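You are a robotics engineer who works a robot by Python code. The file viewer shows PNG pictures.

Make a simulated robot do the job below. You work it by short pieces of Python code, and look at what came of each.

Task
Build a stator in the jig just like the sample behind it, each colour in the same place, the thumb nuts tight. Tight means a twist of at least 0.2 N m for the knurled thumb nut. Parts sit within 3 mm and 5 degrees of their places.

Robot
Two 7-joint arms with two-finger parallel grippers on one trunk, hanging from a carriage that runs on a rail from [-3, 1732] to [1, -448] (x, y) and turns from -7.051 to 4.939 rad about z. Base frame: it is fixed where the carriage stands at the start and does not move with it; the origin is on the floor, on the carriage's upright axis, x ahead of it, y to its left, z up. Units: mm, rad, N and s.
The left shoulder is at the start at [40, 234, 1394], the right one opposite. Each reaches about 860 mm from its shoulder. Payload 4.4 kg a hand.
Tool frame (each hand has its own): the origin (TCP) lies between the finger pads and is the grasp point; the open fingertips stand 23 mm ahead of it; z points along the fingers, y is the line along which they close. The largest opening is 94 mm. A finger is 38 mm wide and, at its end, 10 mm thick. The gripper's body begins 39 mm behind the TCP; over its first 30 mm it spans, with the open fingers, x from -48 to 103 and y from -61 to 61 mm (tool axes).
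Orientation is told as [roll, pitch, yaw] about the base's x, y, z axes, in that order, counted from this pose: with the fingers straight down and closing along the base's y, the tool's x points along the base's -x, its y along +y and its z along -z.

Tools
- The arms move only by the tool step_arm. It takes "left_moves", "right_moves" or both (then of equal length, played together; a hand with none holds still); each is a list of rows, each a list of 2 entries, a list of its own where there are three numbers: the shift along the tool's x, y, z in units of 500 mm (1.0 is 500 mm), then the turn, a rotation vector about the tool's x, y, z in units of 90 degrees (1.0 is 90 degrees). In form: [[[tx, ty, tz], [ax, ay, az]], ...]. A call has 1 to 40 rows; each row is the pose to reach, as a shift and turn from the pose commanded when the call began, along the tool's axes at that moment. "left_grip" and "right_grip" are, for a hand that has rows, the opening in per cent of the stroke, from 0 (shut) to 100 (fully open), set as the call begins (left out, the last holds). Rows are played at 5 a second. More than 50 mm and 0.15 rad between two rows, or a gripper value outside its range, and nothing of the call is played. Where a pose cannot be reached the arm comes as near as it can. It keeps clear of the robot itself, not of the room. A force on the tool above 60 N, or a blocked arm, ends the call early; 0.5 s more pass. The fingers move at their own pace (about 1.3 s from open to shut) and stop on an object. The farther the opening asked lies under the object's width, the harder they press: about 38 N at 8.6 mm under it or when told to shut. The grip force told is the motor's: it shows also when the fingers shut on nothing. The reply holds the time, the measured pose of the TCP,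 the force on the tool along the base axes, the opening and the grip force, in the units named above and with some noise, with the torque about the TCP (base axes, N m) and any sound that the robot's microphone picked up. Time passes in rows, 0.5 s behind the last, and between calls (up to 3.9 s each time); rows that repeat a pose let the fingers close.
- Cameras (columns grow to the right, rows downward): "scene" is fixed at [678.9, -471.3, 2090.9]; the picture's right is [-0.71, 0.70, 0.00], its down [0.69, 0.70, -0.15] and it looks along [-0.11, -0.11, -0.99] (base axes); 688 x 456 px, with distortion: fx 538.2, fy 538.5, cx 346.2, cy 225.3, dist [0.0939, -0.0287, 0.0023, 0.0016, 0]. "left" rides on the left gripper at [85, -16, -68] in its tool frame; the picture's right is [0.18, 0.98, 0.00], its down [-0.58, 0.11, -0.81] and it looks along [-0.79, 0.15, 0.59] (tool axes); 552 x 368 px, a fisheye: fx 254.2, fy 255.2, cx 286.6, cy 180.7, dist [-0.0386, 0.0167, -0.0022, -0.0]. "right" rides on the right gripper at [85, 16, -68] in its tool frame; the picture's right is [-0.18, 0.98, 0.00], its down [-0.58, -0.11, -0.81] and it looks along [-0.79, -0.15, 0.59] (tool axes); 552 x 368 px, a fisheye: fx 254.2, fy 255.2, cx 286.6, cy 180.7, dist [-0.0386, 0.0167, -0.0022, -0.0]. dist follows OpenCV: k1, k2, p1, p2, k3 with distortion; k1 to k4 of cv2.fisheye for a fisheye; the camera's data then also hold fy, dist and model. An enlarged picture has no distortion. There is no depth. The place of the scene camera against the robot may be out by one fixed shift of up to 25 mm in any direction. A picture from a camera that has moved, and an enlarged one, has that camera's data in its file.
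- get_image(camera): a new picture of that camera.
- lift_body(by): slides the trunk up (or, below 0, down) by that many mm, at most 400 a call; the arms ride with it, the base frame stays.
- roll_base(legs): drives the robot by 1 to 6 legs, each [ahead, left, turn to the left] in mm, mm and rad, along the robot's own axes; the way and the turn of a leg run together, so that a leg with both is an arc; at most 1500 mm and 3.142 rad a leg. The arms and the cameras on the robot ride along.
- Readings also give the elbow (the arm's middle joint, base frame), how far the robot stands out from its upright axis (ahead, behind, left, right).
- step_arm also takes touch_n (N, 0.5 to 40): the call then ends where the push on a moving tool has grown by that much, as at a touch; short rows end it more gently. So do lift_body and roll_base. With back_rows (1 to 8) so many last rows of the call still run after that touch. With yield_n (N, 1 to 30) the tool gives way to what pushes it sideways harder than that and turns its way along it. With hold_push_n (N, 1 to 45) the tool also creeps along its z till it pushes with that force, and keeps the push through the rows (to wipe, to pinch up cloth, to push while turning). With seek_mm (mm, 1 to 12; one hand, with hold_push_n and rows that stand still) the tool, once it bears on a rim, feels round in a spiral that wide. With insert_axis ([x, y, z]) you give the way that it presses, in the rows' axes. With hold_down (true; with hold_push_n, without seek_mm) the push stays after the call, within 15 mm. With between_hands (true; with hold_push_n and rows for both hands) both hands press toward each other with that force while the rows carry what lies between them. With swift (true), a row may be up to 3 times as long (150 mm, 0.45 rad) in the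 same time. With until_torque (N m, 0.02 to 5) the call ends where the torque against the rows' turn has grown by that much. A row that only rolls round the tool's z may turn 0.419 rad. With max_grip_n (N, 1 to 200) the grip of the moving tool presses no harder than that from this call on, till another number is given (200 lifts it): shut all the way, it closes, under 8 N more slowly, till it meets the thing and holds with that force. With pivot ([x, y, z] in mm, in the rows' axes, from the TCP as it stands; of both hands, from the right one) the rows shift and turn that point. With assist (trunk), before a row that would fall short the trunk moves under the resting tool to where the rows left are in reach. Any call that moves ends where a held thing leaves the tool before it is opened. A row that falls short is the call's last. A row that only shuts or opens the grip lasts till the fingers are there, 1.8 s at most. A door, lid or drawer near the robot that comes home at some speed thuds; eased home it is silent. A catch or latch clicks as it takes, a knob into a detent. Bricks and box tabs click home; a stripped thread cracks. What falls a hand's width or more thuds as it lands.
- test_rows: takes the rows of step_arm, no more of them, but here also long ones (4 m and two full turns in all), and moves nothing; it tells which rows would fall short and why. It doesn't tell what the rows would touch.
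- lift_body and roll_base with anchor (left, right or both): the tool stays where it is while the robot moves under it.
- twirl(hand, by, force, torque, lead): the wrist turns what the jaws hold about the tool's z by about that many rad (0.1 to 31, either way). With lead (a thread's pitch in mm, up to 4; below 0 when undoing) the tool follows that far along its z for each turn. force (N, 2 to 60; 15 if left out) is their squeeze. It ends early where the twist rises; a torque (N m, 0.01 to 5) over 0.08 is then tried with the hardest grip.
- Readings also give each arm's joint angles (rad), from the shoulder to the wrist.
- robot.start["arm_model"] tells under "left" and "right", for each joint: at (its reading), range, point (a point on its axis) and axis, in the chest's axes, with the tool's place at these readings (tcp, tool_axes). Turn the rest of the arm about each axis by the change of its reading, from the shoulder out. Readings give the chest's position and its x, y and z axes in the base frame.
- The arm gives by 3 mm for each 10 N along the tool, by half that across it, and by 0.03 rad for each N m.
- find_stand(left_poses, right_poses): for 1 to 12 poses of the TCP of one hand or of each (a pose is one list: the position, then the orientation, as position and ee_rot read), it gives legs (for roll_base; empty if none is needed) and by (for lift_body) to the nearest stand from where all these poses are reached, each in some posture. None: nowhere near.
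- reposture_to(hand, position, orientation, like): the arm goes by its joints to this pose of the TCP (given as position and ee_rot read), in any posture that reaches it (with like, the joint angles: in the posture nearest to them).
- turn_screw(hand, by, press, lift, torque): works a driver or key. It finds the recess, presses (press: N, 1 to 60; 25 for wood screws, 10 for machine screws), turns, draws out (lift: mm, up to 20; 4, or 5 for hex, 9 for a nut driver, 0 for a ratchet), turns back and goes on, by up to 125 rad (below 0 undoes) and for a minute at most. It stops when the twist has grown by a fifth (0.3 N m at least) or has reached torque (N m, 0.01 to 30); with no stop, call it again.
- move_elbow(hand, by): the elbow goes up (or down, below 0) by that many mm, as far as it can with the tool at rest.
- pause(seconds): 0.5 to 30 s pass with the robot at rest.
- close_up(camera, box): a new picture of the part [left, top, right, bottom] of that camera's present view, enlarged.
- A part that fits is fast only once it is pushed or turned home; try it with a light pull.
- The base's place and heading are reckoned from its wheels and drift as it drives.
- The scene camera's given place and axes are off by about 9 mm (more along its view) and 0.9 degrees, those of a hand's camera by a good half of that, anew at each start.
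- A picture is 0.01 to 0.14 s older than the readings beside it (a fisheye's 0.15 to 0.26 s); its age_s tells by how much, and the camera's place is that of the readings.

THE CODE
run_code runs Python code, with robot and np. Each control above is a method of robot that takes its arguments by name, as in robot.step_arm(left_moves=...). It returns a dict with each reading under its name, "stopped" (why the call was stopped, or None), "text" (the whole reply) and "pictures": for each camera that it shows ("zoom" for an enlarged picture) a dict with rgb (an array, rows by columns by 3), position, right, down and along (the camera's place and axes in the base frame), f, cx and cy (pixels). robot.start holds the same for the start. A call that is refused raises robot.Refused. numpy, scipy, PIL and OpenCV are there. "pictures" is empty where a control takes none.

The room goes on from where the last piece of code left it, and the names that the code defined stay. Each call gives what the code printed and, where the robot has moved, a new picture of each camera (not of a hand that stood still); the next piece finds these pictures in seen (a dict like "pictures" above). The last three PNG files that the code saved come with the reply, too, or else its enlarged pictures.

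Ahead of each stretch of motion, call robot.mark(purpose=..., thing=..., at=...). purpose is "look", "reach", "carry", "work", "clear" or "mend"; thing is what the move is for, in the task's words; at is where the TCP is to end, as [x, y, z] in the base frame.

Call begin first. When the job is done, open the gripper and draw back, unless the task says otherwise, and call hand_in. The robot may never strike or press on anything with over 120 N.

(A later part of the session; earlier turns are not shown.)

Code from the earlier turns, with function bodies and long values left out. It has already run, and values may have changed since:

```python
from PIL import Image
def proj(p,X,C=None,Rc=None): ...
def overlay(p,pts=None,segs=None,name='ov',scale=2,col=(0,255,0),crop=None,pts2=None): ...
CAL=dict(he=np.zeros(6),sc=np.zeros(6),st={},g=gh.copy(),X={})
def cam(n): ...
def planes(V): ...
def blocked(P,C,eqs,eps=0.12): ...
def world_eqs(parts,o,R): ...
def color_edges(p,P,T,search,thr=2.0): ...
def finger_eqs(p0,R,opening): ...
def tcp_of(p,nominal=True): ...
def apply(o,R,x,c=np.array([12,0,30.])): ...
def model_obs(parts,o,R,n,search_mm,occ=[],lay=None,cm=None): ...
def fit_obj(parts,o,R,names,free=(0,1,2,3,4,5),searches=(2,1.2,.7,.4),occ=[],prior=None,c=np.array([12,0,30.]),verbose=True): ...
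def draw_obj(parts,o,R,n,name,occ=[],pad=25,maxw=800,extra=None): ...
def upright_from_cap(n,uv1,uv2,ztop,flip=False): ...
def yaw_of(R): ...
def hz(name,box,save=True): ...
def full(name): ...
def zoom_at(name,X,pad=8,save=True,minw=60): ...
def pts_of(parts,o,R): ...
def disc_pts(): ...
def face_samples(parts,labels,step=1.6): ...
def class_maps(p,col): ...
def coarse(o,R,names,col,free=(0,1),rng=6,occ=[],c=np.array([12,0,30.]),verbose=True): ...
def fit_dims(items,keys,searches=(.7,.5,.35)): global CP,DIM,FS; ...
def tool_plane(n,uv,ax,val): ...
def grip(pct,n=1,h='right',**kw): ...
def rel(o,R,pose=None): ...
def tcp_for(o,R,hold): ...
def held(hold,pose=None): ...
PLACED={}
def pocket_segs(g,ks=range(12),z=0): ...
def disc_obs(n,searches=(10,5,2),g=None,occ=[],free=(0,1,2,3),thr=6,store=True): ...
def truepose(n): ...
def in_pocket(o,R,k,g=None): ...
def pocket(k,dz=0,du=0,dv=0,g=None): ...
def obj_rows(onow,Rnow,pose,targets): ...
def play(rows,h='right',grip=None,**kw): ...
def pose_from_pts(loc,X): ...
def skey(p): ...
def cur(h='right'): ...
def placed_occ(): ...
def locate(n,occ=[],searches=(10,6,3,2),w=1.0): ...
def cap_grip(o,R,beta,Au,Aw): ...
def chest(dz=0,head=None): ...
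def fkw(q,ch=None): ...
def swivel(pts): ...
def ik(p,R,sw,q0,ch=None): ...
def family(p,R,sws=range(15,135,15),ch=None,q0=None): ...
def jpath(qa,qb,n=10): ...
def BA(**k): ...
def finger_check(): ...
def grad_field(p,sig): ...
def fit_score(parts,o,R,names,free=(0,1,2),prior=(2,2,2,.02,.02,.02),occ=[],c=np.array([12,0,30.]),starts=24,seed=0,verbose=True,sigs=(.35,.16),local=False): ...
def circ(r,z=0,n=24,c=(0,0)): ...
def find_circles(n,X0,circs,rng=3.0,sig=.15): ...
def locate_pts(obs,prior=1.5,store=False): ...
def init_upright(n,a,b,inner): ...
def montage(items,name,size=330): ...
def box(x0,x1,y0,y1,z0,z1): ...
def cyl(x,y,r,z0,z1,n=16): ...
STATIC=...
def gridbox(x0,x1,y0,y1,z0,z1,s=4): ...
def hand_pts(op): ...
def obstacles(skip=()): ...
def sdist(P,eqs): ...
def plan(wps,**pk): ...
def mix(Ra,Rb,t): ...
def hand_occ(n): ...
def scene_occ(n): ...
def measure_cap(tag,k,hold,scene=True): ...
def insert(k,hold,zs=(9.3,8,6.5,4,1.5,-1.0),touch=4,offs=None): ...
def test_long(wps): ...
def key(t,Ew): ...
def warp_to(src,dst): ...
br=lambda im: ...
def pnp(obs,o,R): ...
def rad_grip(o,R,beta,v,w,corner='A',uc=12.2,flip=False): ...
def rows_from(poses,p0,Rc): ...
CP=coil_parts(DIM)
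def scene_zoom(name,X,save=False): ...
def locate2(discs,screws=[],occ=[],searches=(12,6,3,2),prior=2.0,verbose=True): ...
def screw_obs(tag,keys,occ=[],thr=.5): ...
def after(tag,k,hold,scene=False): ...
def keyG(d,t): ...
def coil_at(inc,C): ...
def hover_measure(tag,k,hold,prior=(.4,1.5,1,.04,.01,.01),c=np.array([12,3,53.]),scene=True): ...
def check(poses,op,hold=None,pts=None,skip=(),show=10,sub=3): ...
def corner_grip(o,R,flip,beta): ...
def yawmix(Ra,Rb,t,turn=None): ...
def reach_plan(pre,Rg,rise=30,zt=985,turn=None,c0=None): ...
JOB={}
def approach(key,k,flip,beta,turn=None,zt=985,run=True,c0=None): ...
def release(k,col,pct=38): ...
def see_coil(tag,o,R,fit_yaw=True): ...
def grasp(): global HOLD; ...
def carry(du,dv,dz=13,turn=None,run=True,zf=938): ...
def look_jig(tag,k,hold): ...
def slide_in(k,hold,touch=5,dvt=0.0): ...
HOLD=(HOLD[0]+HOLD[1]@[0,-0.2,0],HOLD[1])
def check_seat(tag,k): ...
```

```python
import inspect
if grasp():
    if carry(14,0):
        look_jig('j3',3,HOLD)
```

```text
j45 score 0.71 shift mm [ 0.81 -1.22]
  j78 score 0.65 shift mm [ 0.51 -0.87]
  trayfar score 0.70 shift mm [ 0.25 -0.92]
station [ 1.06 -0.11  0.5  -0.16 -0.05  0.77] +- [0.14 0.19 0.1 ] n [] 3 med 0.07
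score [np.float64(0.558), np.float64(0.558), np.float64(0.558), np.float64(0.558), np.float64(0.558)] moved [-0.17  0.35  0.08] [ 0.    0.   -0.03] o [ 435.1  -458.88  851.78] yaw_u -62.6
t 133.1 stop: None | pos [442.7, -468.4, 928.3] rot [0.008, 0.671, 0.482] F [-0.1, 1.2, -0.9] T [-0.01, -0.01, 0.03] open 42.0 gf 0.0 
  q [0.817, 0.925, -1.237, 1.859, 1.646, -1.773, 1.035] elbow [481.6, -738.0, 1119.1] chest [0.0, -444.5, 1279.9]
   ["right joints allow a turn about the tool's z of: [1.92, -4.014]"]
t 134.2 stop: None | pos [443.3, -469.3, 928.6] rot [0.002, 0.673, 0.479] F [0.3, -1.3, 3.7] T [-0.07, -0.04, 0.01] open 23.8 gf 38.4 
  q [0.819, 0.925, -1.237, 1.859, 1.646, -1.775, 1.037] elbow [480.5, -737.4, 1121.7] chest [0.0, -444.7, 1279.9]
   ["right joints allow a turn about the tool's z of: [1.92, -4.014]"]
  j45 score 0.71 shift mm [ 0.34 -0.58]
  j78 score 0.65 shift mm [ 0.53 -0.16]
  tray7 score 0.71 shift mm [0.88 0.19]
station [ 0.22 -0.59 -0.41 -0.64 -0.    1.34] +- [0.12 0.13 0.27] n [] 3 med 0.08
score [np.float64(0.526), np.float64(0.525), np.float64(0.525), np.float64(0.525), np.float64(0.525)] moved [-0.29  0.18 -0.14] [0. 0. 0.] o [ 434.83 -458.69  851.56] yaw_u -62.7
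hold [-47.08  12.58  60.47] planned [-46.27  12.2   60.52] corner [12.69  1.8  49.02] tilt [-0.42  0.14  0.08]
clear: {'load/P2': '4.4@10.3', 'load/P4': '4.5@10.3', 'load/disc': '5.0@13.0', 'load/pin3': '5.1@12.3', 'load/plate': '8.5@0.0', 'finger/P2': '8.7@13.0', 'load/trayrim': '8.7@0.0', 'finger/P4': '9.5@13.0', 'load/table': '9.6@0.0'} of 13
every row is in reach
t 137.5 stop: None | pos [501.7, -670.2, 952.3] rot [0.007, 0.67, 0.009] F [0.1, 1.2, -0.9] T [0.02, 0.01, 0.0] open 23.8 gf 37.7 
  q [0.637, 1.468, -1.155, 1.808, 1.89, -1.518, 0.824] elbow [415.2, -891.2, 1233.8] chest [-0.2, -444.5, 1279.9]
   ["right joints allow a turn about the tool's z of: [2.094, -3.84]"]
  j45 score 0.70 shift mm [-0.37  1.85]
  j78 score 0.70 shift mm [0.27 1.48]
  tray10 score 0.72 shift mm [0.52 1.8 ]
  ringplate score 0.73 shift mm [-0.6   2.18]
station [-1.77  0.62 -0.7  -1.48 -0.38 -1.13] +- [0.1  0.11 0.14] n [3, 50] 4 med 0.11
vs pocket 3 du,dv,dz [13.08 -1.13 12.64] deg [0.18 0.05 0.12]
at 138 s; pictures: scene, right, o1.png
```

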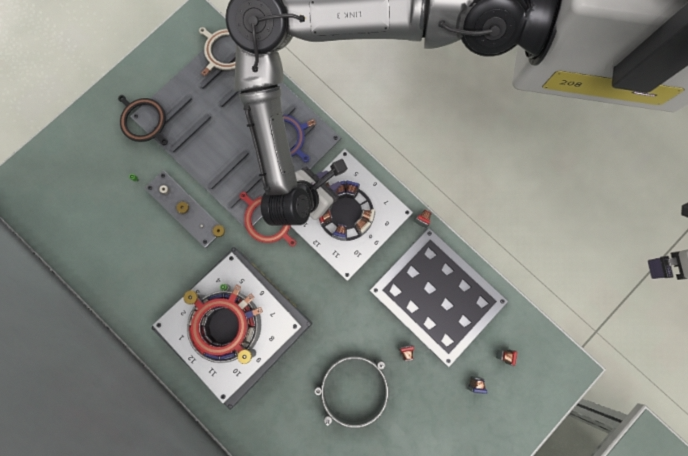

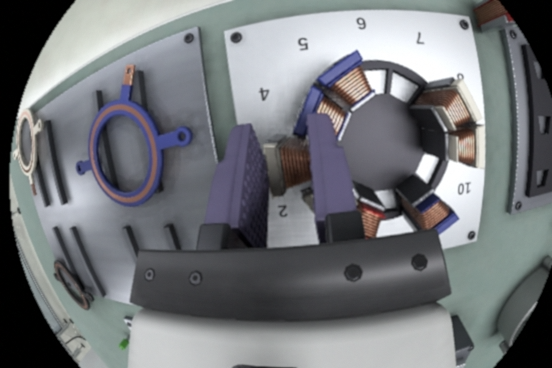

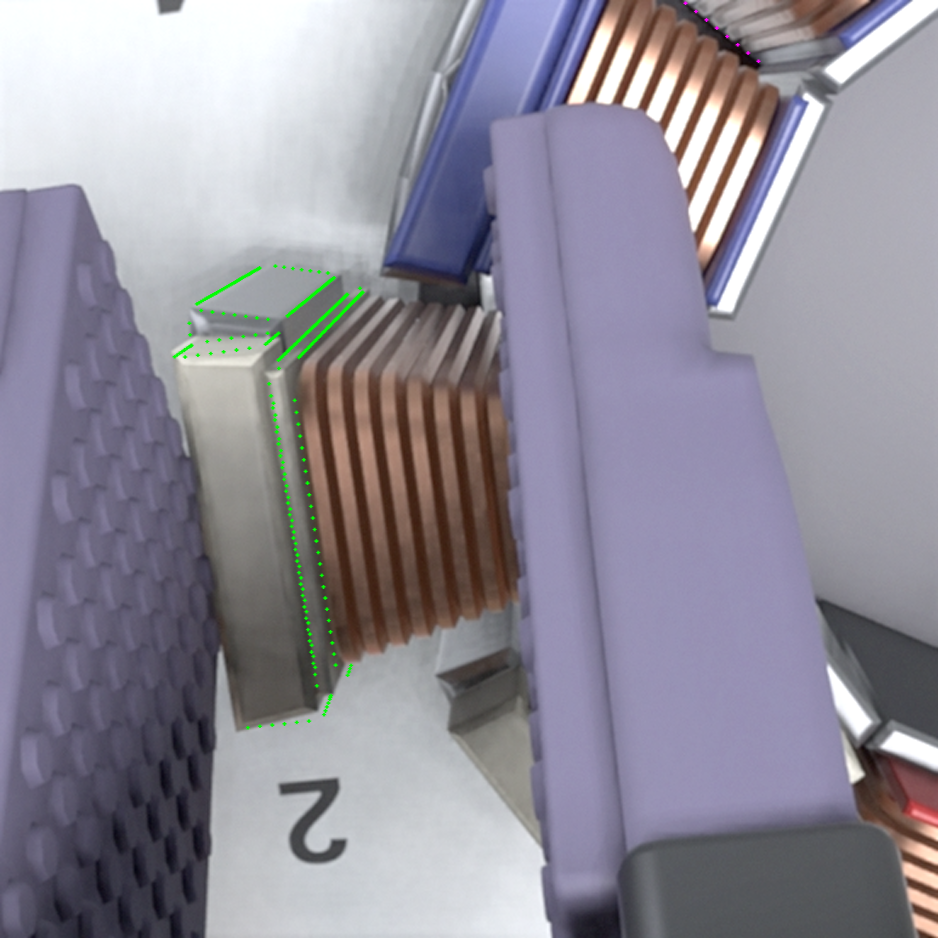

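```python
slide_in(3,HOLD); look_jig('k3',3,HOLD)
```

```text
t 140.4 stop: stopped in row 12 (right hand): the force on the tool changed by as much as was asked; the commanded pose now lies on the row's line, as far along as the tool got | pos [502.8, -659.7, 941.3] rot [0.006, 0.668, -0.001] F [-0.7, -0.2, -1.8] T [-0.03, -0.01, 0.0] open 23.8 gf 38.2 
  q [0.634, 1.428, -1.154, 1.792, 1.876, -1.51, 0.848] elbow [424.9, -886.6, 1222.5] chest [-0.2, -444.5, 1279.9]
   ["right joints allow a turn about the tool's z of: [2.094, -3.84]", "stopped in row 12 (right hand): the force on the tool changed by as much as was asked; the commanded pose now lies on the row's line, as far along as the tool got"]
  j45 score 0.72 shift mm [-0.29  1.8 ]
  j78 score 0.70 shift mm [-0.55  1.71]
  tray10 score 0.72 shift mm [-0.54  1.3 ]
  ringplate score 0.74 shift mm [-0.24  2.18]
station [-1.47  0.78  0.02 -1.44 -0.23 -0.95] +- [0.09 0.1  0.13] n [0, 47] 4 med 0.09
vs pocket 3 du,dv,dz [ 0.13 -0.11  1.57] deg [ 0.18  0.08 -0.36]
at 140 s; pictures: scene, right, o1.png
```

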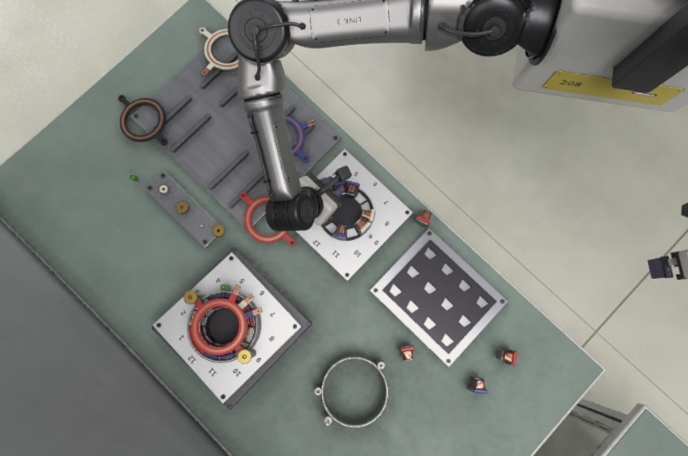

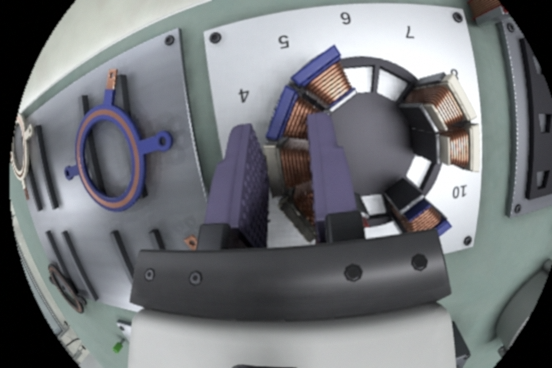

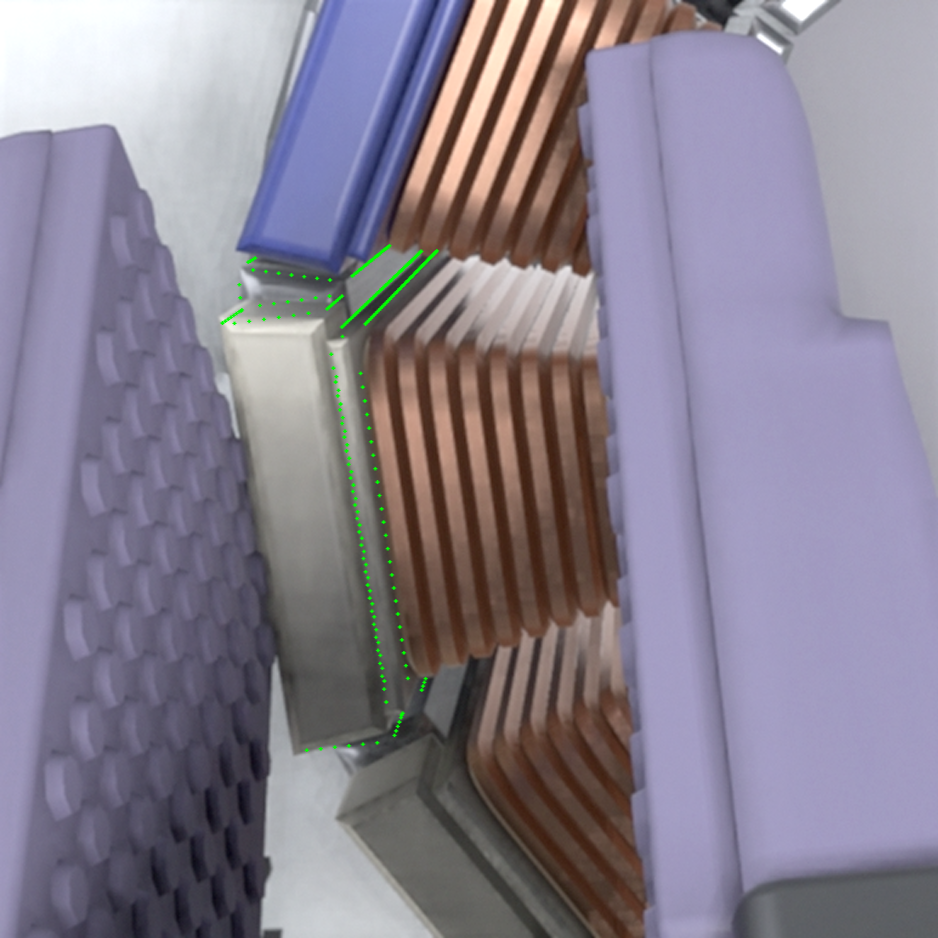

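```python
c=cur()
for op in (24,28,32,34,38):
    print(op,end=' ');check([c,(c[0]+[0,0,0.1],c[1])],op)
release(3,'w',pct=35); check_seat('l3',3)
```

```text
24 clear: {'finger/P4': '2.4@0.0', 'finger/P2': '2.9@0.0', 'finger/P5': '8.6@0.0'} of 1
28 clear: {'finger/P4': '2.4@0.0', 'finger/P2': '2.9@0.0', 'finger/P5': '8.6@0.0'} of 1
32 clear: {'finger/P4': '3.0@0.0', 'finger/P2': '3.1@0.0', 'finger/P5': '8.6@0.0'} of 1
34 clear: {'finger/P4': '3.2@0.0', 'finger/P2': '4.0@0.0', 'finger/P5': '9.1@0.0'} of 1
38 clear: {'finger/P4': '4.3@0.0', 'finger/P2': '5.0@0.0', 'finger/P5': '9.1@0.0'} of 1
t 141.2 stop: None | pos [503.1, -659.3, 941.0] rot [0.006, 0.668, -0.001] F [0.7, 0.1, -1.3] T [0.03, 0.02, 0.02] open 33.1 gf 0.1 
  q [0.634, 1.426, -1.154, 1.791, 1.876, -1.511, 0.85] elbow [424.9, -886.6, 1222.5] chest [-0.1, -444.6, 1279.9]
   ["right joints allow a turn about the tool's z of: [2.094, -3.84]"]
  j45 score 0.72 shift mm [-0.38  1.55]
  j78 score 0.69 shift mm [-0.73  1.41]
  tray10 score 0.73 shift mm [-0.63  0.89]
  ringplate score 0.75 shift mm [-0.34  2.01]
station [-1.19  0.79  0.09 -1.21 -0.14 -1.39] +- [0.1  0.12 0.13] n [0, 43] 4 med 0.11
score [np.float64(0.505), np.float64(0.504), np.float64(0.504), np.float64(0.504), np.float64(0.504)] moved [ 0.05 -0.27 -1.62] [-0.36  0.26 -0.4 ] o [ 501.2  -645.14  861.38] yaw_u -90.4
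vs pocket 3 du,dv,dz [ 0.29  0.1  -1.68] deg [-0.26 -0.36 -0.4 ]
at 141 s; pictures: scene, right, o2.png
```

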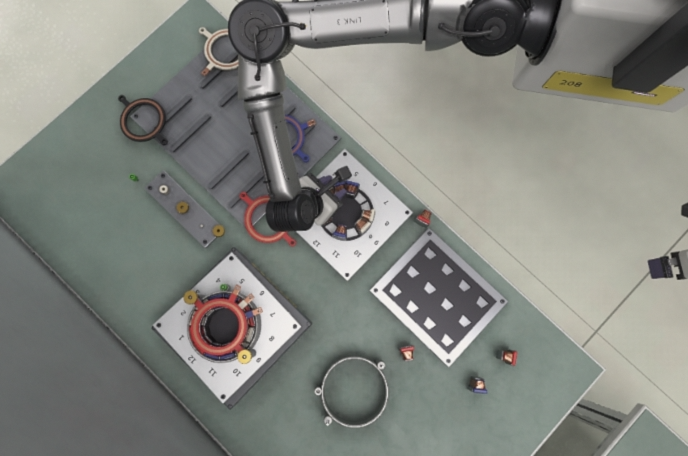

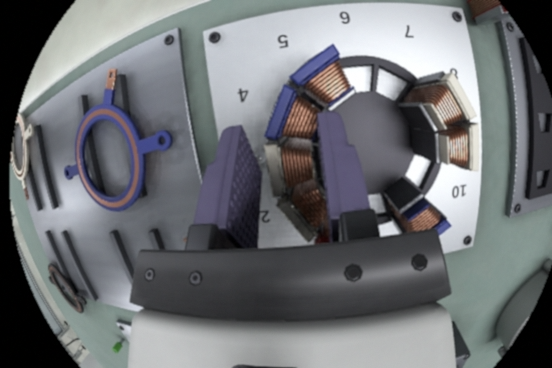

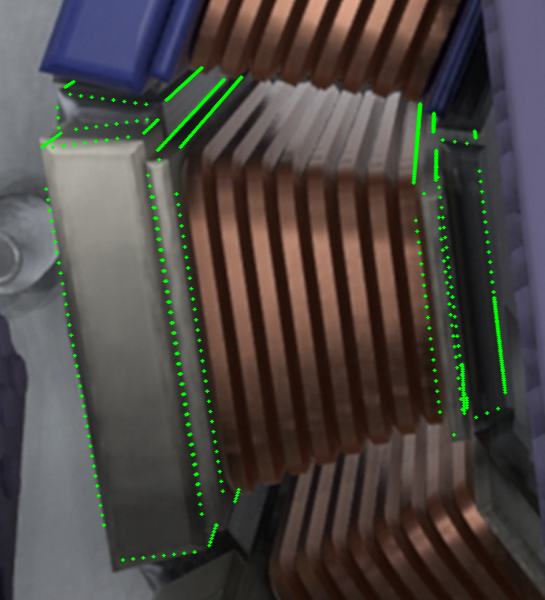

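```python
approach('b12',10,False,38)
```

```text
b12 grip [ 576.64 -144.07  928.35] [  0.    38.   -51.04] -> pocket 10 [ 526.9  -563.57  939.24] [  0.    38.   -29.96]
clear: {} of 15
clear: {'finger/b12': '5.9@1.0'} of 1
at pocket clear: {'finger/P9': '1.4@0.0', 'finger/P11': '1.8@0.0', 'finger/P8': '8.0@0.0'} of 1
every row is in reach
t 145.0 stop: None | pos [577.2, -144.9, 957.7] rot [-0.006, 0.667, -0.891] F [0.5, -0.2, 0.4] T [0.02, -0.01, 0.04] open 41.9 gf 0.2 
  q [1.075, 0.333, -1.136, 0.991, 1.663, -1.237, 1.934] elbow [490.1, -510.3, 1121.5] chest [0.0, -444.5, 1279.8]
   ["right joints allow a turn about the tool's z of: [1.047, -4.887]"]
score [np.float64(0.499), np.float64(0.498), np.float64(0.498), np.float64(0.498), np.float64(0.498)] moved [ 0.39 -0.91 -0.92] [0.   0.   0.25] o [ 567.08 -152.07  851.26] yaw_u 39.2
at 145 s; pictures: scene, right, o1.png
```

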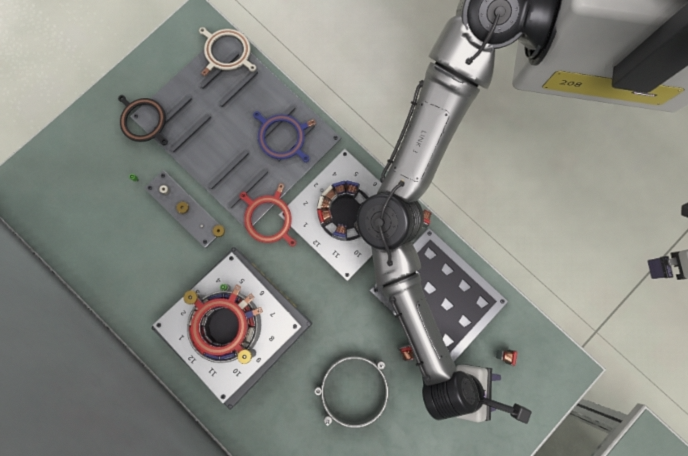

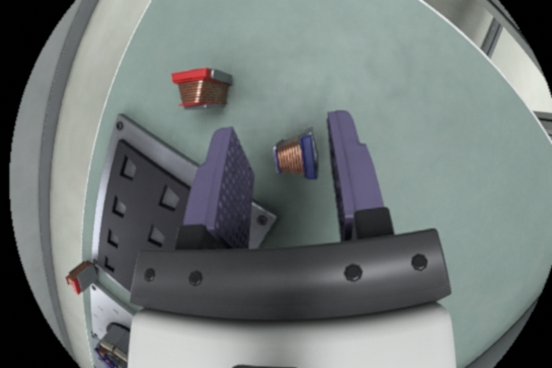

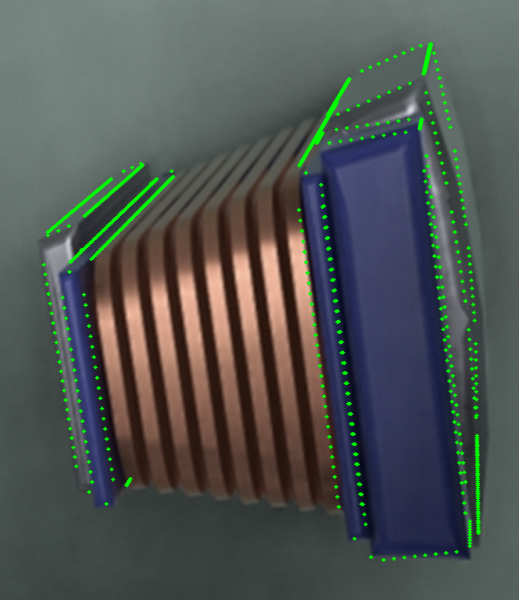

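```python
if grasp():
    if carry(14,0):
        look_jig('j10',10,HOLD)
```

```text
j78 score 0.76 shift mm [0.42 1.61]
  tray7 score 0.64 shift mm [0.24 1.96]
  trayfar score 0.66 shift mm [-0.95  2.16]
station [ 0.03  2.2  -0.42 -1.78 -0.04 -2.03] +- [0.38 0.24 0.46] n [] 3 med 0.12
score [np.float64(0.487), np.float64(0.487), np.float64(0.487), np.float64(0.487), np.float64(0.487)] moved [ 0.46  1.31 -0.19] [0.   0.   0.23] o [ 567.15 -149.85  851.51] yaw_u 39.2
t 146.1 stop: None | pos [576.3, -144.9, 927.1] rot [0.002, 0.669, -0.886] F [0.3, -0.2, -0.6] T [-0.01, 0.01, -0.02] open 41.9 gf 0.0 
  q [1.038, 0.305, -1.131, 0.92, 1.655, -1.206, 1.864] elbow [478.3, -501.4, 1107.5] chest [-0.1, -444.5, 1279.8]
   ["right joints allow a turn about the tool's z of: [1.047, -4.712]"]
t 147.3 stop: None | pos [577.9, -145.2, 928.1] rot [0.002, 0.669, -0.887] F [0.0, -1.1, 2.4] T [-0.04, 0.03, -0.01] open 23.6 gf 37.7 
  q [1.04, 0.305, -1.131, 0.92, 1.655, -1.208, 1.866] elbow [482.3, -504.9, 1106.8] chest [0.0, -444.4, 1279.8]
   ["right joints allow a turn about the tool's z of: [1.047, -4.712]"]
  j78 score 0.76 shift mm [1.42 0.22]
  tray7 score 0.65 shift mm [1.15 0.73]
  trayfar score 0.65 shift mm [0.32 2.23]
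station [ 0.23  2.57  0.99 -1.11  0.1  -0.61] +- [0.39 0.24 0.43] n [] 3 med 0.06
score [np.float64(0.527), np.float64(0.527), np.float64(0.498), np.float64(0.498), np.float64(0.498)] moved [ 0.39 -1.47  0.02] [0. 0. 0.] o [ 567.54 -151.32  851.72] yaw_u 39.2
hold [-47.58 -13.42  59.53] planned [-46.27 -12.2   60.52] corner [13.38 -0.66 48.64] tilt [ 0.22 -0.05 -0.03]
clear: {'load/P11': '4.5@14.3', 'load/P9': '4.5@14.3', 'load/disc': '5.0@17.0', 'finger/P11': '9.0@17.0', 'finger/P9': '9.0@17.0'} of 17
every row is in reach
t 151.4 stop: None | pos [531.5, -553.0, 951.4] rot [0.006, 0.664, -0.522] F [-0.2, 0.4, -2.3] T [-0.02, 0.05, -0.03] open 23.6 gf 38.0 
  q [0.63, 1.293, -1.018, 1.766, 1.955, -1.323, 1.382] elbow [439.4, -853.2, 1188.4] chest [1.6, -444.8, 1280.8]
   ["right joints allow a turn about the tool's z of: [1.571, -4.363]"]
  j45 score 0.76 shift mm [0.77 1.73]
  j1011 score 0.68 shift mm [1.   1.85]
  tray10 score 0.74 shift mm [1.33 1.71]
  ringplate score 0.74 shift mm [1.02 1.96]
station [-1.81  0.35 -0.73 -1.02  0.75 -0.36] +- [0.13 0.13 0.12] n [0, 18] 4 med 0.07
vs pocket 10 du,dv,dz [10.86  1.21 12.62] deg [-0.27 -0.11 -0.11]
at 151 s; pictures: scene, right, o1.png
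```

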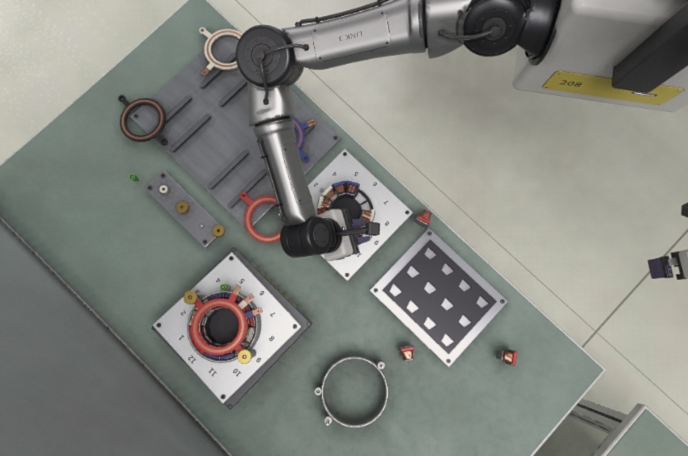

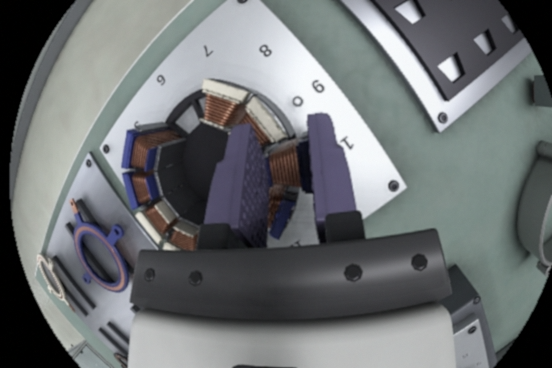

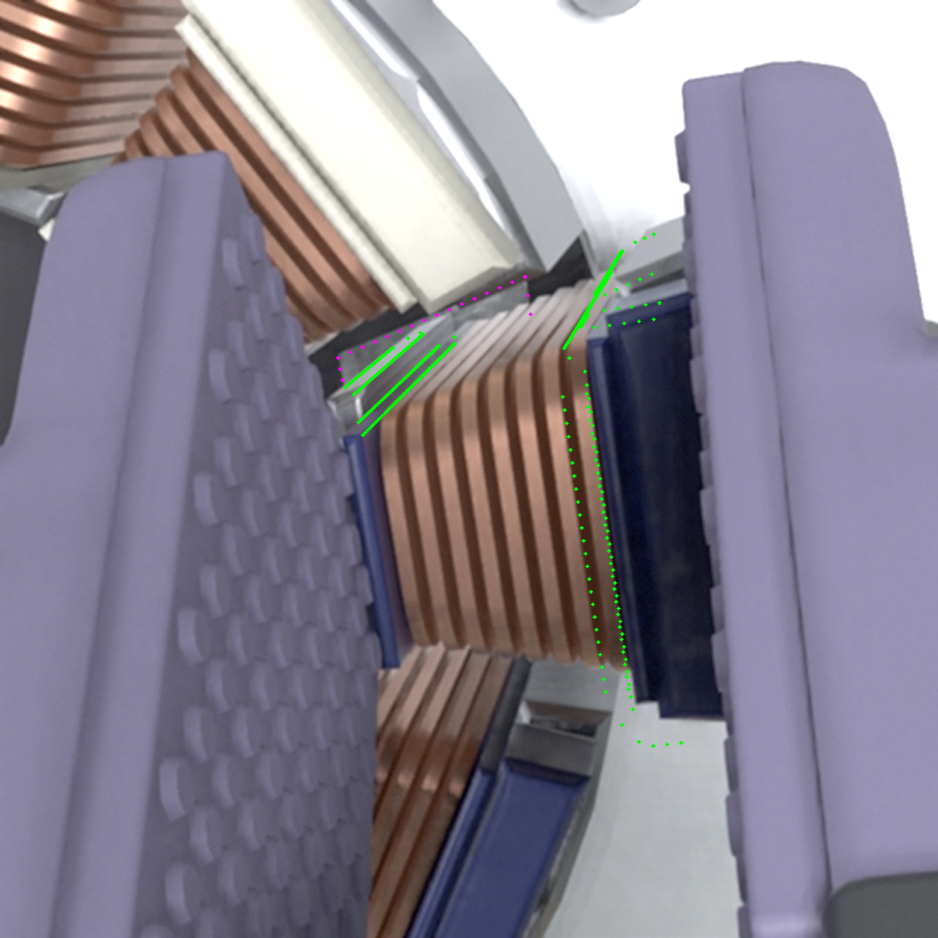

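```python
pg,Rg=corner_grip(*JOB['from'],False,38);Hid=rel(*JOB['from'],(pg,Rg))
oh,Rh=held(Hid);draw_obj(CP,oh,Rh,'j10a','o1',maxw=700)
o_,R_=fit_score(CP,oh,Rh,['j10a'],free=(0,1,2),prior=(.4,.4,.4,1,1,1));draw_obj(CP,o_,R_,'j10a','o2',maxw=700)
print(rel(o_,R_)[0],Hid[0])
```

```text
score [np.float64(0.56), np.float64(0.56), np.float64(0.559), np.float64(0.559), np.float64(0.559)] moved [ 0.54 -0.04 -0.64] [0. 0. 0.] o [ 524.22 -561.89  875.07] yaw_u 59.9
[-47.05 -11.96  60.72] [-46.27 -12.2   60.52]
at 151 s; pictures: o1.png, o2.png
```

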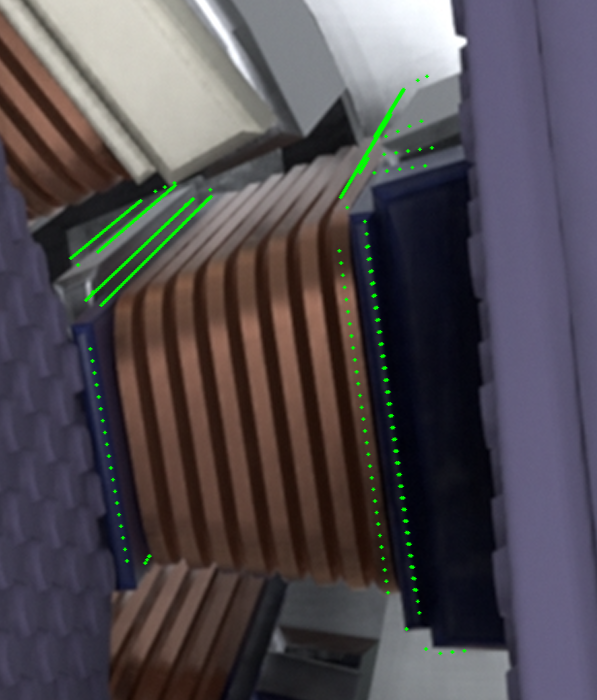

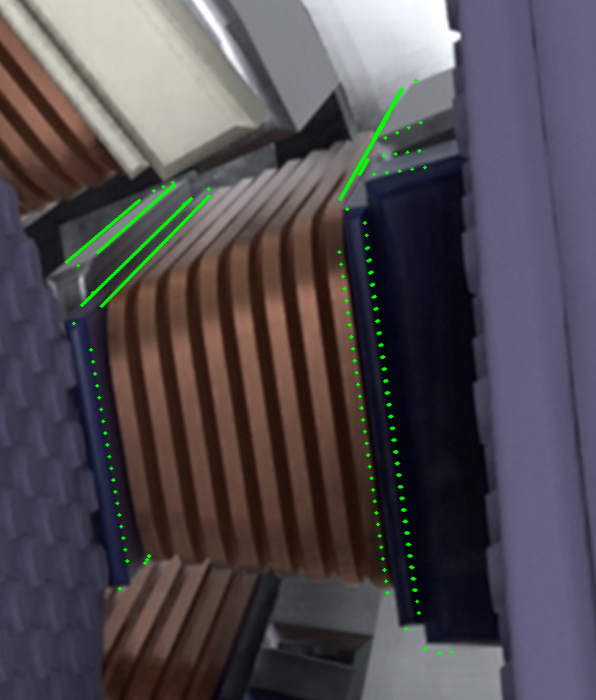

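```python
HOLD=rel(o_,R_);in_pocket(*held(HOLD),10)
slide_in(10,HOLD); look_jig('k10',10,HOLD)
```

```text
vs pocket 10 du,dv,dz [12.32  2.36 12.01] deg [-0.05 -0.16 -0.14]
t 153.9 stop: stopped in row 10 (right hand): the force on the tool changed by as much as was asked; the commanded pose now lies on the row's line, as far along as the tool got | pos [528.7, -564.3, 946.9] rot [-0.006, 0.668, -0.531] F [-0.7, 0.2, -2.2] T [-0.02, -0.02, -0.05] open 23.6 gf 38.3 
  q [0.607, 1.314, -1.021, 1.77, 1.963, -1.312, 1.36] elbow [434.4, -860.6, 1189.1] chest [1.7, -444.8, 1280.7]
   ["right joints allow a turn about the tool's z of: [1.571, -4.363]", "stopped in row 10 (right hand): the force on the tool changed by as much as was asked; the commanded pose now lies on the row's line, as far along as the tool got"]
  j45 score 0.75 shift mm [1.73 2.61]
  j1011 score 0.70 shift mm [1.14 2.77]
  tray10 score 0.74 shift mm [1.19 2.8 ]
  ringplate score 0.75 shift mm [2.11 2.73]
station [-2.75  0.73 -0.3  -1.28  1.06  0.02] +- [0.12 0.12 0.1 ] n [0, 21] 4 med 0.07
vs pocket 10 du,dv,dz [-0.25  0.11  7.19] deg [ 0.09  0.29 -0.17]
at 154 s; pictures: scene, right, o1.png
```

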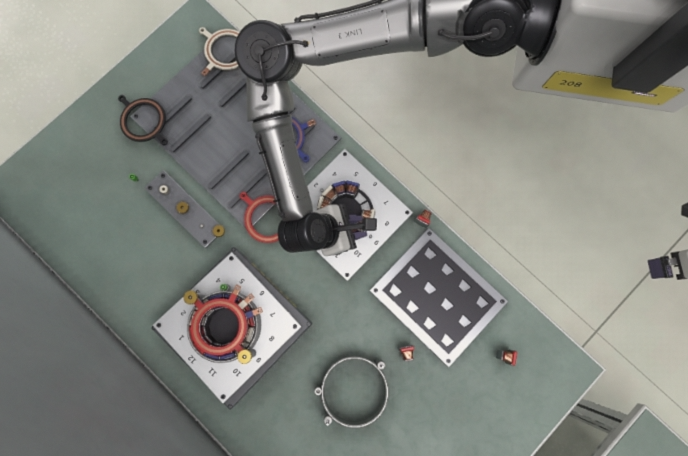

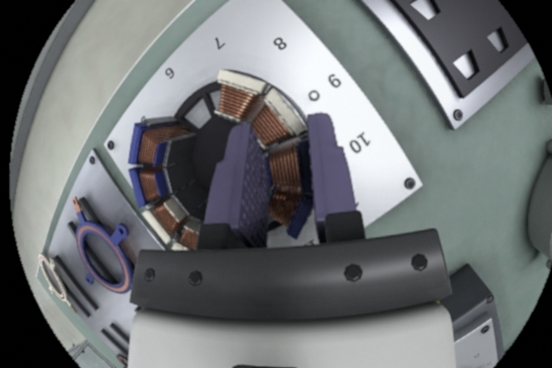

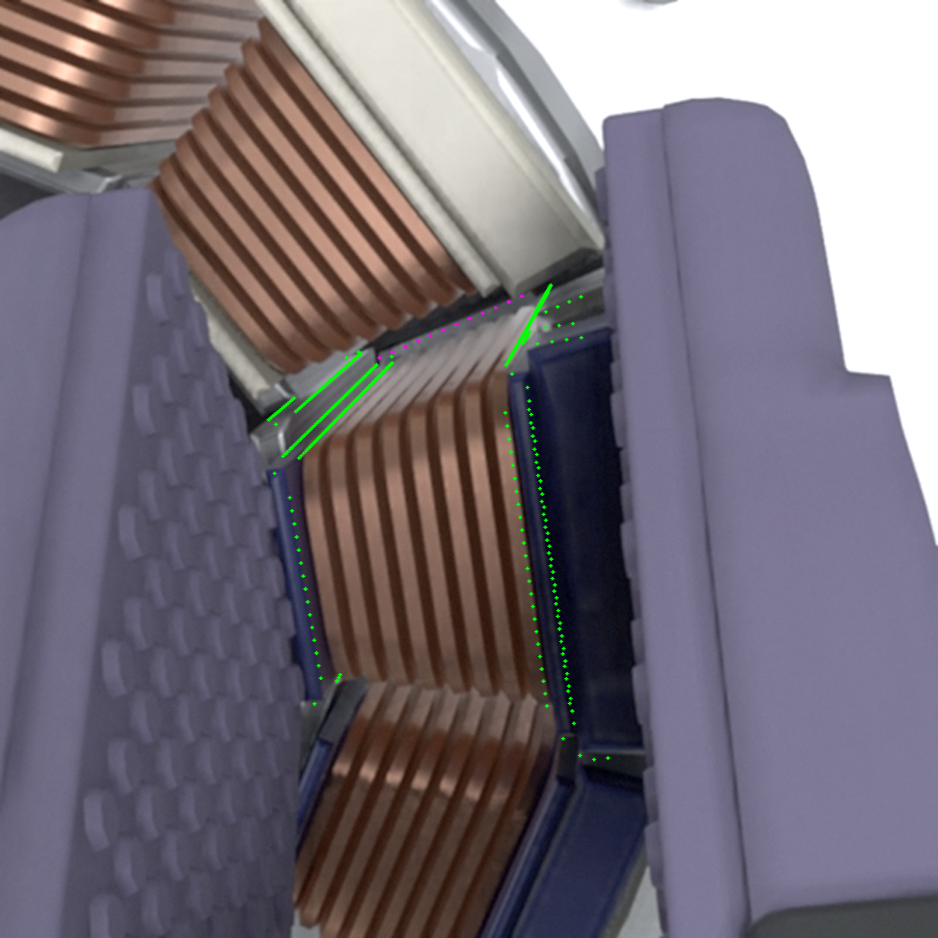

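```python
oh,Rh=held(HOLD)
oc=placed_occ()+[planes(STATIC['disc'])]
a=fit_score(CP,oh,Rh,['k10a'],free=(0,1,2),prior=(.4,.5,.4,1,1,1),occ=oc,local=True);in_pocket(*a,10)
b=fit_score(CP,oh,Rh,['k10a'],free=range(6),prior=(.4,.5,.4,.01,.01,.01),occ=oc,local=True);in_pocket(*b,10)
for j in (9,11):
    oc2=[e for i in PLACED if i!=j for e in world_eqs(CP,*pocket(i))]+[planes(STATIC['disc'])]+world_eqs(CP,oh,Rh)
    zoom_at('nb%d'%j,pts_of(CP,*pocket(j)),pad=15,save=False)
    a_=fit_score(CP,*pocket(j),['nb%d'%j],free=range(6),prior=(.3,.3,.4,.01,.01,.01),occ=oc2,c=np.array([9,0,3.]));in_pocket(*a_,j);draw_obj(CP,*a_,'nb%d'%j,'o%d'%(j//5),maxw=600,occ=oc2)
op,Rp=pocket(10,dz=8);zoom_at('rim',np.array([op+Rp@[0,10,0],op+Rp@[20,16,0],op+Rp@[8,8,10]]),pad=12,save=False)
p=cam('rim');q=dict(p);q['rgb']=(np.clip(p['rgb']/255*1.4,0,1)**.7*255).astype(np.uint8)
Q=np.vstack([np.linspace(a,b,16) for a,b in pocket_segs(CAL['g'])]);occ=world_eqs(CP,oh,Rh)+placed_occ();overlay(q,proj(p,Q[~blocked(Q,p['position'],occ)]),name='o3',scale=1.5)
```

```text
score [np.float64(0.508), np.float64(0.508), np.float64(0.508), np.float64(0.508), np.float64(0.508)] moved [-0.06 -0.05 -0.26] [0. 0. 0.] o [ 519.83 -573.96  870.  ] yaw_u 59.9
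vs pocket 10 du,dv,dz [-0.33  0.14  6.93] deg [ 0.09  0.29 -0.17]
score [np.float64(0.515), np.float64(0.515), np.float64(0.515), np.float64(0.514), np.float64(0.514)] moved [-0.01  0.01 -0.27] [-0.04 -0.35 -0.05] o [ 520.06 -573.91  869.96] yaw_u 59.8
vs pocket 10 du,dv,dz [-0.17 -0.04  6.89] deg [-0.23  0.14 -0.22]
score [np.float64(0.585), np.float64(0.585), np.float64(0.585), np.float64(0.585), np.float64(0.585)] moved [0.32 0.6  0.42] [0.03 0.22 0.63] o [ 501.46 -568.04  863.48] yaw_u 90.7
vs pocket 9 du,dv,dz [ 0.61 -0.41  0.41] deg [ 0.22 -0.03  0.63]
score [np.float64(0.602), np.float64(0.602), np.float64(0.602), np.float64(0.602), np.float64(0.602)] moved [-0.07  0.03 -0.25] [0.16 0.45 0.25] o [ 533.99 -587.68  862.86] yaw_u 30.3
vs pocket 11 du,dv,dz [-0.06  0.04 -0.2 ] deg [0.36 0.31 0.25]
at 154 s; pictures: o1.png, o2.png, o3.png
```

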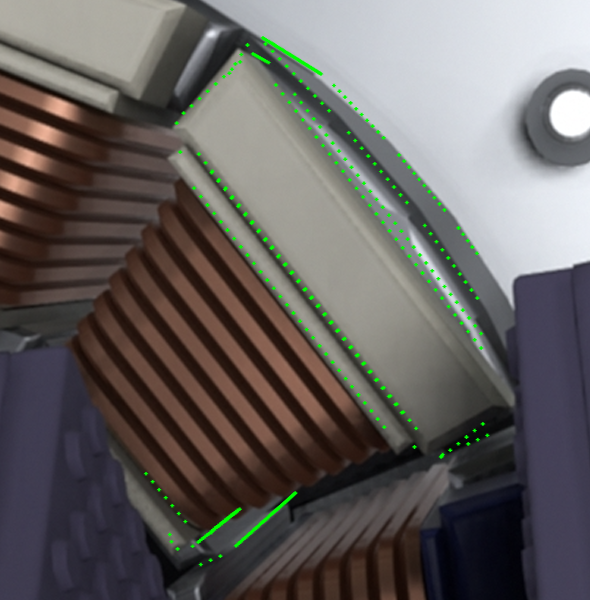

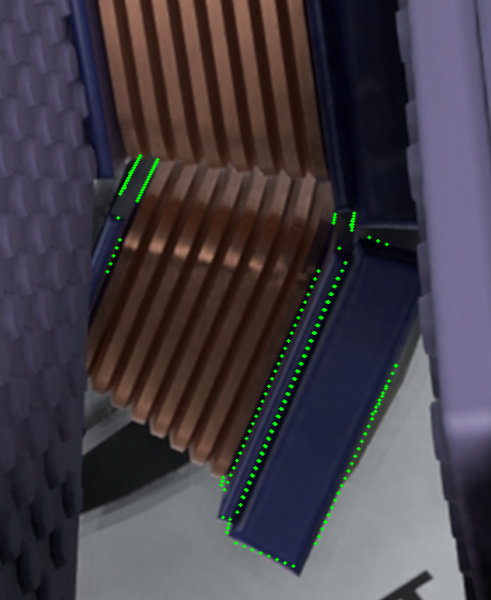

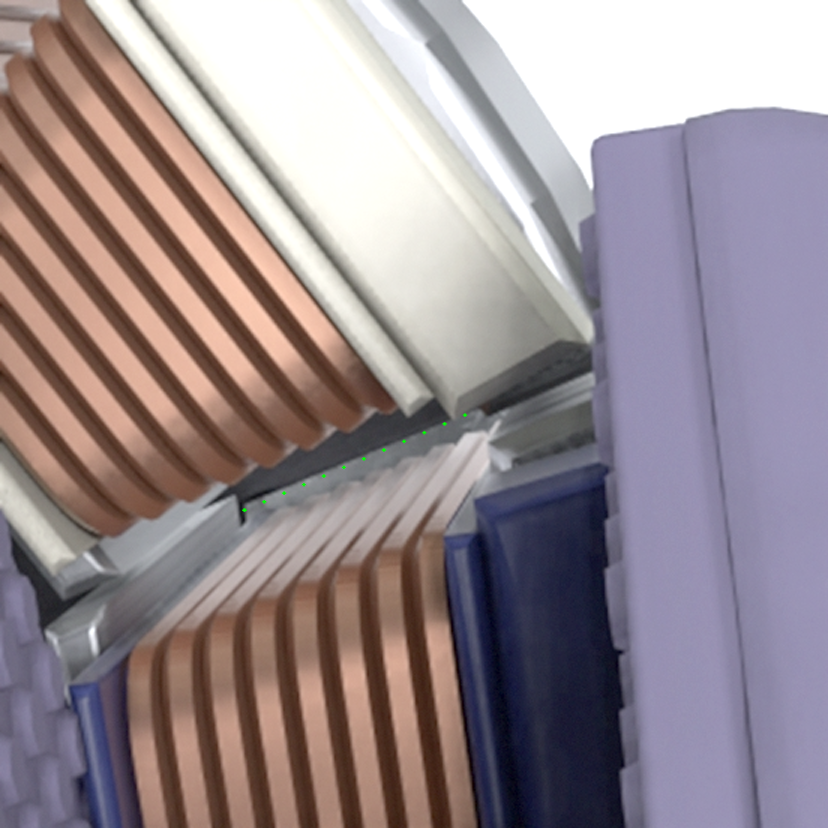

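```python
for V,E in CP: print(np.round(V.min(0),1),np.round(V.max(0),1),len(V), np.round(V[:len(V)//2,:2],1).tolist())
op,Rp=pocket(10)
segs=pocket_segs(CAL['g'])
for a,b in segs:
    A=Rp.T@(np.array(a)-op);B=Rp.T@(np.array(b)-op)
    if -5<A[0]<30 and abs(A[1])<16 and -5<B[0]<30 and abs(B[1])<16: print(np.round(A,2),np.round(B,2))
```

```text
[ 0.  -7.9  0. ] [ 1.4  7.9 57.5] 8 [[0.0, -7.9], [1.4, -7.9], [1.4, 7.9], [0.0, 7.9]]
[ 16.2 -12.2   0. ] [17.7 12.2 57.5] 8 [[16.2, -12.2], [17.7, -12.2], [17.7, 12.2], [16.2, 12.2]]
[ 17.8 -13.9  48.8] [24.5 13.9 57.5] 8 [[17.8, -13.9], [24.5, -13.9], [24.5, 13.9], [17.8, 13.9]]
[-2.9 -9.9  8.4] [-0.   9.9 47.3] 8 [[-2.9, -9.1], [-0.0, -9.9], [-0.0, 9.9], [-2.9, 9.1]]
[ 17.9 -16.4   8.4] [25.9 16.4 47.3] 14 [[17.9, -14.5], [24.8, -16.4], [25.6, -8.2], [25.9, 0.0], [25.6, 8.2], [24.8, 16.4], [17.9, 14.5]]
[  1.4 -11.5   2.5] [16.2 11.5 53. ] 8 [[1.4, -7.4], [16.2, -11.5], [16.2, 11.5], [1.4, 7.4]]
[-0.51 -8.16  8.  ] [ 18.33 -13.21   8.  ]
[ 18.33 -13.21   8.  ] [18.33 13.21  8.  ]
[18.33 13.21  8.  ] [-0.51  8.16  8.  ]
[-0.51  8.16  8.  ] [-0.51 -8.16  8.  ]
at 154 s; pictures: none, as the robot has not moved
```

```python
zs=(7.8,7.4,6,3.5,1,-0.8,-2.2)
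insert(10,HOLD,zs=zs,offs=[(0.35,0)]*len(zs),touch=5); look_jig('m10',10,HOLD)
```

```text
t 155.3 stop: stopped in row 5 (right hand): the force on the tool changed by as much as was asked; the commanded pose now lies on the row's line, as far along as the tool got | pos [528.0, -563.5, 948.1] rot [0.005, 0.664, -0.513] F [0.3, -0.1, -2.6] T [-0.01, -0.01, -0.01] open 23.6 gf 38.0 
  q [0.607, 1.316, -1.018, 1.77, 1.962, -1.314, 1.349] elbow [434.4, -860.6, 1189.1] chest [1.7, -444.8, 1280.7]
   ["right joints allow a turn about the tool's z of: [1.571, -4.363]", "stopped in row 5 (right hand): the force on the tool changed by as much as was asked; the commanded pose now lies on the row's line, as far along as the tool got"]
  j45 score 0.76 shift mm [-1.11  1.29]
  j1011 score 0.70 shift mm [-0.46  1.3 ]
  tray10 score 0.73 shift mm [-0.09  0.81]
  ringplate score 0.74 shift mm [-0.87  1.55]
station [-0.34  1.23 -0.99 -0.94  0.69 -1.2 ] +- [0.11 0.12 0.1 ] n [2, 22] 4 med 0.09
vs pocket 10 du,dv,dz [ 0.78 -0.84  7.79] deg [ 0.07 -0.19  0.33]
at 155 s; pictures: scene, o1.png
```

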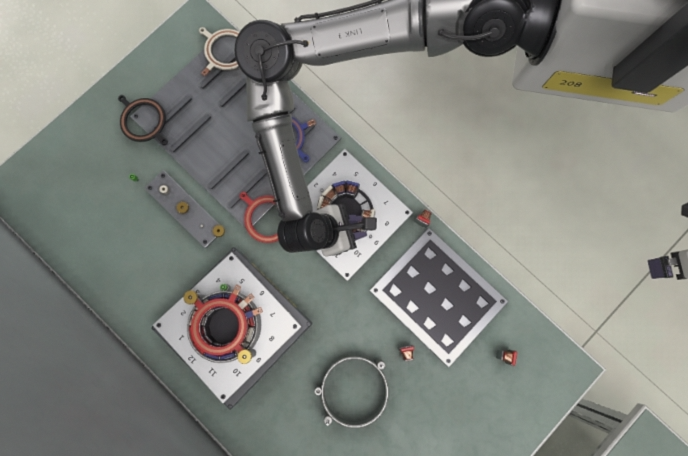

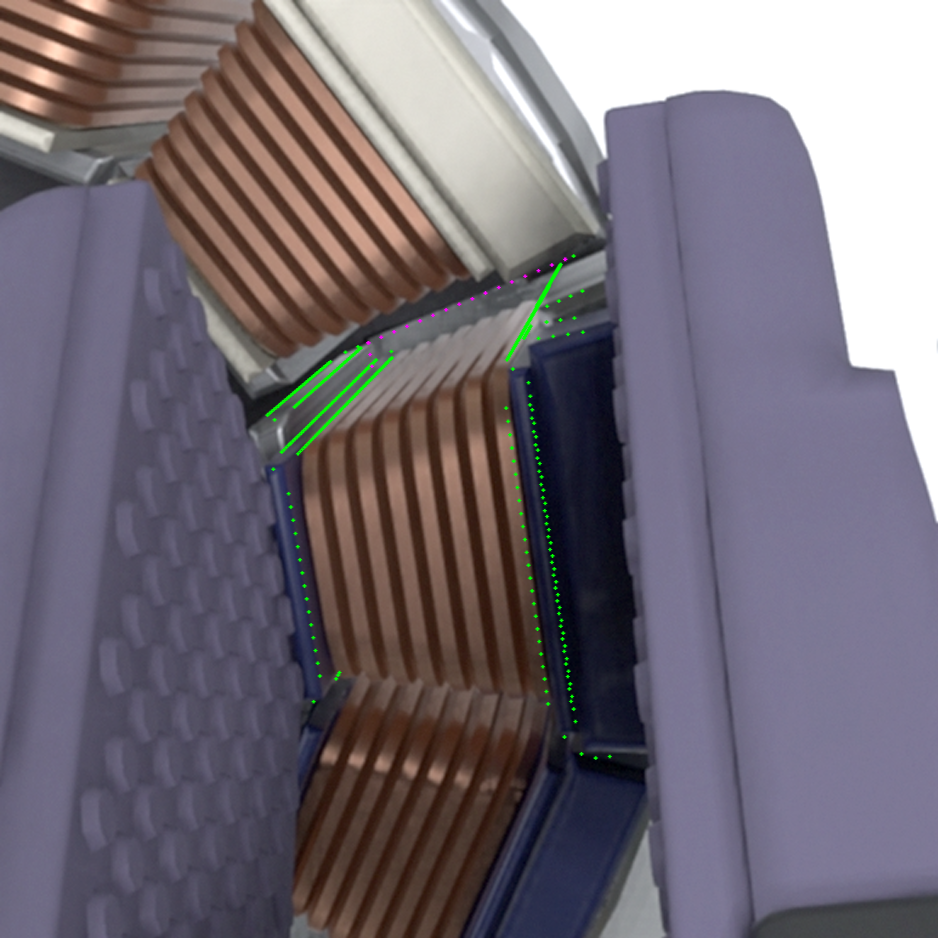

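```python
zs=(8.0,7.6,7.0,6.2,5.2,3.5,1,-0.8,-2.2)
insert(10,HOLD,zs=zs,offs=[(0.35,-0.3),(0.15,0.0)]+[(0.1,0.05)]*7,touch=6); look_jig('n10',10,HOLD)
```

```text
t 157.2 stop: stopped in row 7 (right hand): the force on the tool changed by as much as was asked; the commanded pose now lies on the row's line, as far along as the tool got | pos [527.7, -564.2, 945.7] rot [0.005, 0.666, -0.524] F [0.3, -0.4, -1.7] T [-0.04, 0.01, 0.02] open 23.6 gf 37.7 
  q [0.602, 1.318, -1.018, 1.772, 1.963, -1.304, 1.353] elbow [437.0, -860.3, 1192.0] chest [1.6, -444.8, 1280.7]
   ["right joints allow a turn about the tool's z of: [1.571, -4.363]", "stopped in row 7 (right hand): the force on the tool changed by as much as was asked; the commanded pose now lies on the row's line, as far along as the tool got"]
  j45 score 0.76 shift mm [0.85 2.7 ]
  j1011 score 0.70 shift mm [1.38 2.42]
  tray10 score 0.74 shift mm [1.5  1.93]
  ringplate score 0.75 shift mm [1.02 2.94]
station [-2.47  0.46 -0.93 -0.26  0.43 -1.83] +- [0.12 0.12 0.1 ] n [1, 24] 4 med 0.06
vs pocket 10 du,dv,dz [-0.3  -0.12  6.34] deg [-0.04 -0.11 -0.14]
at 157 s; pictures: scene, o1.png
```

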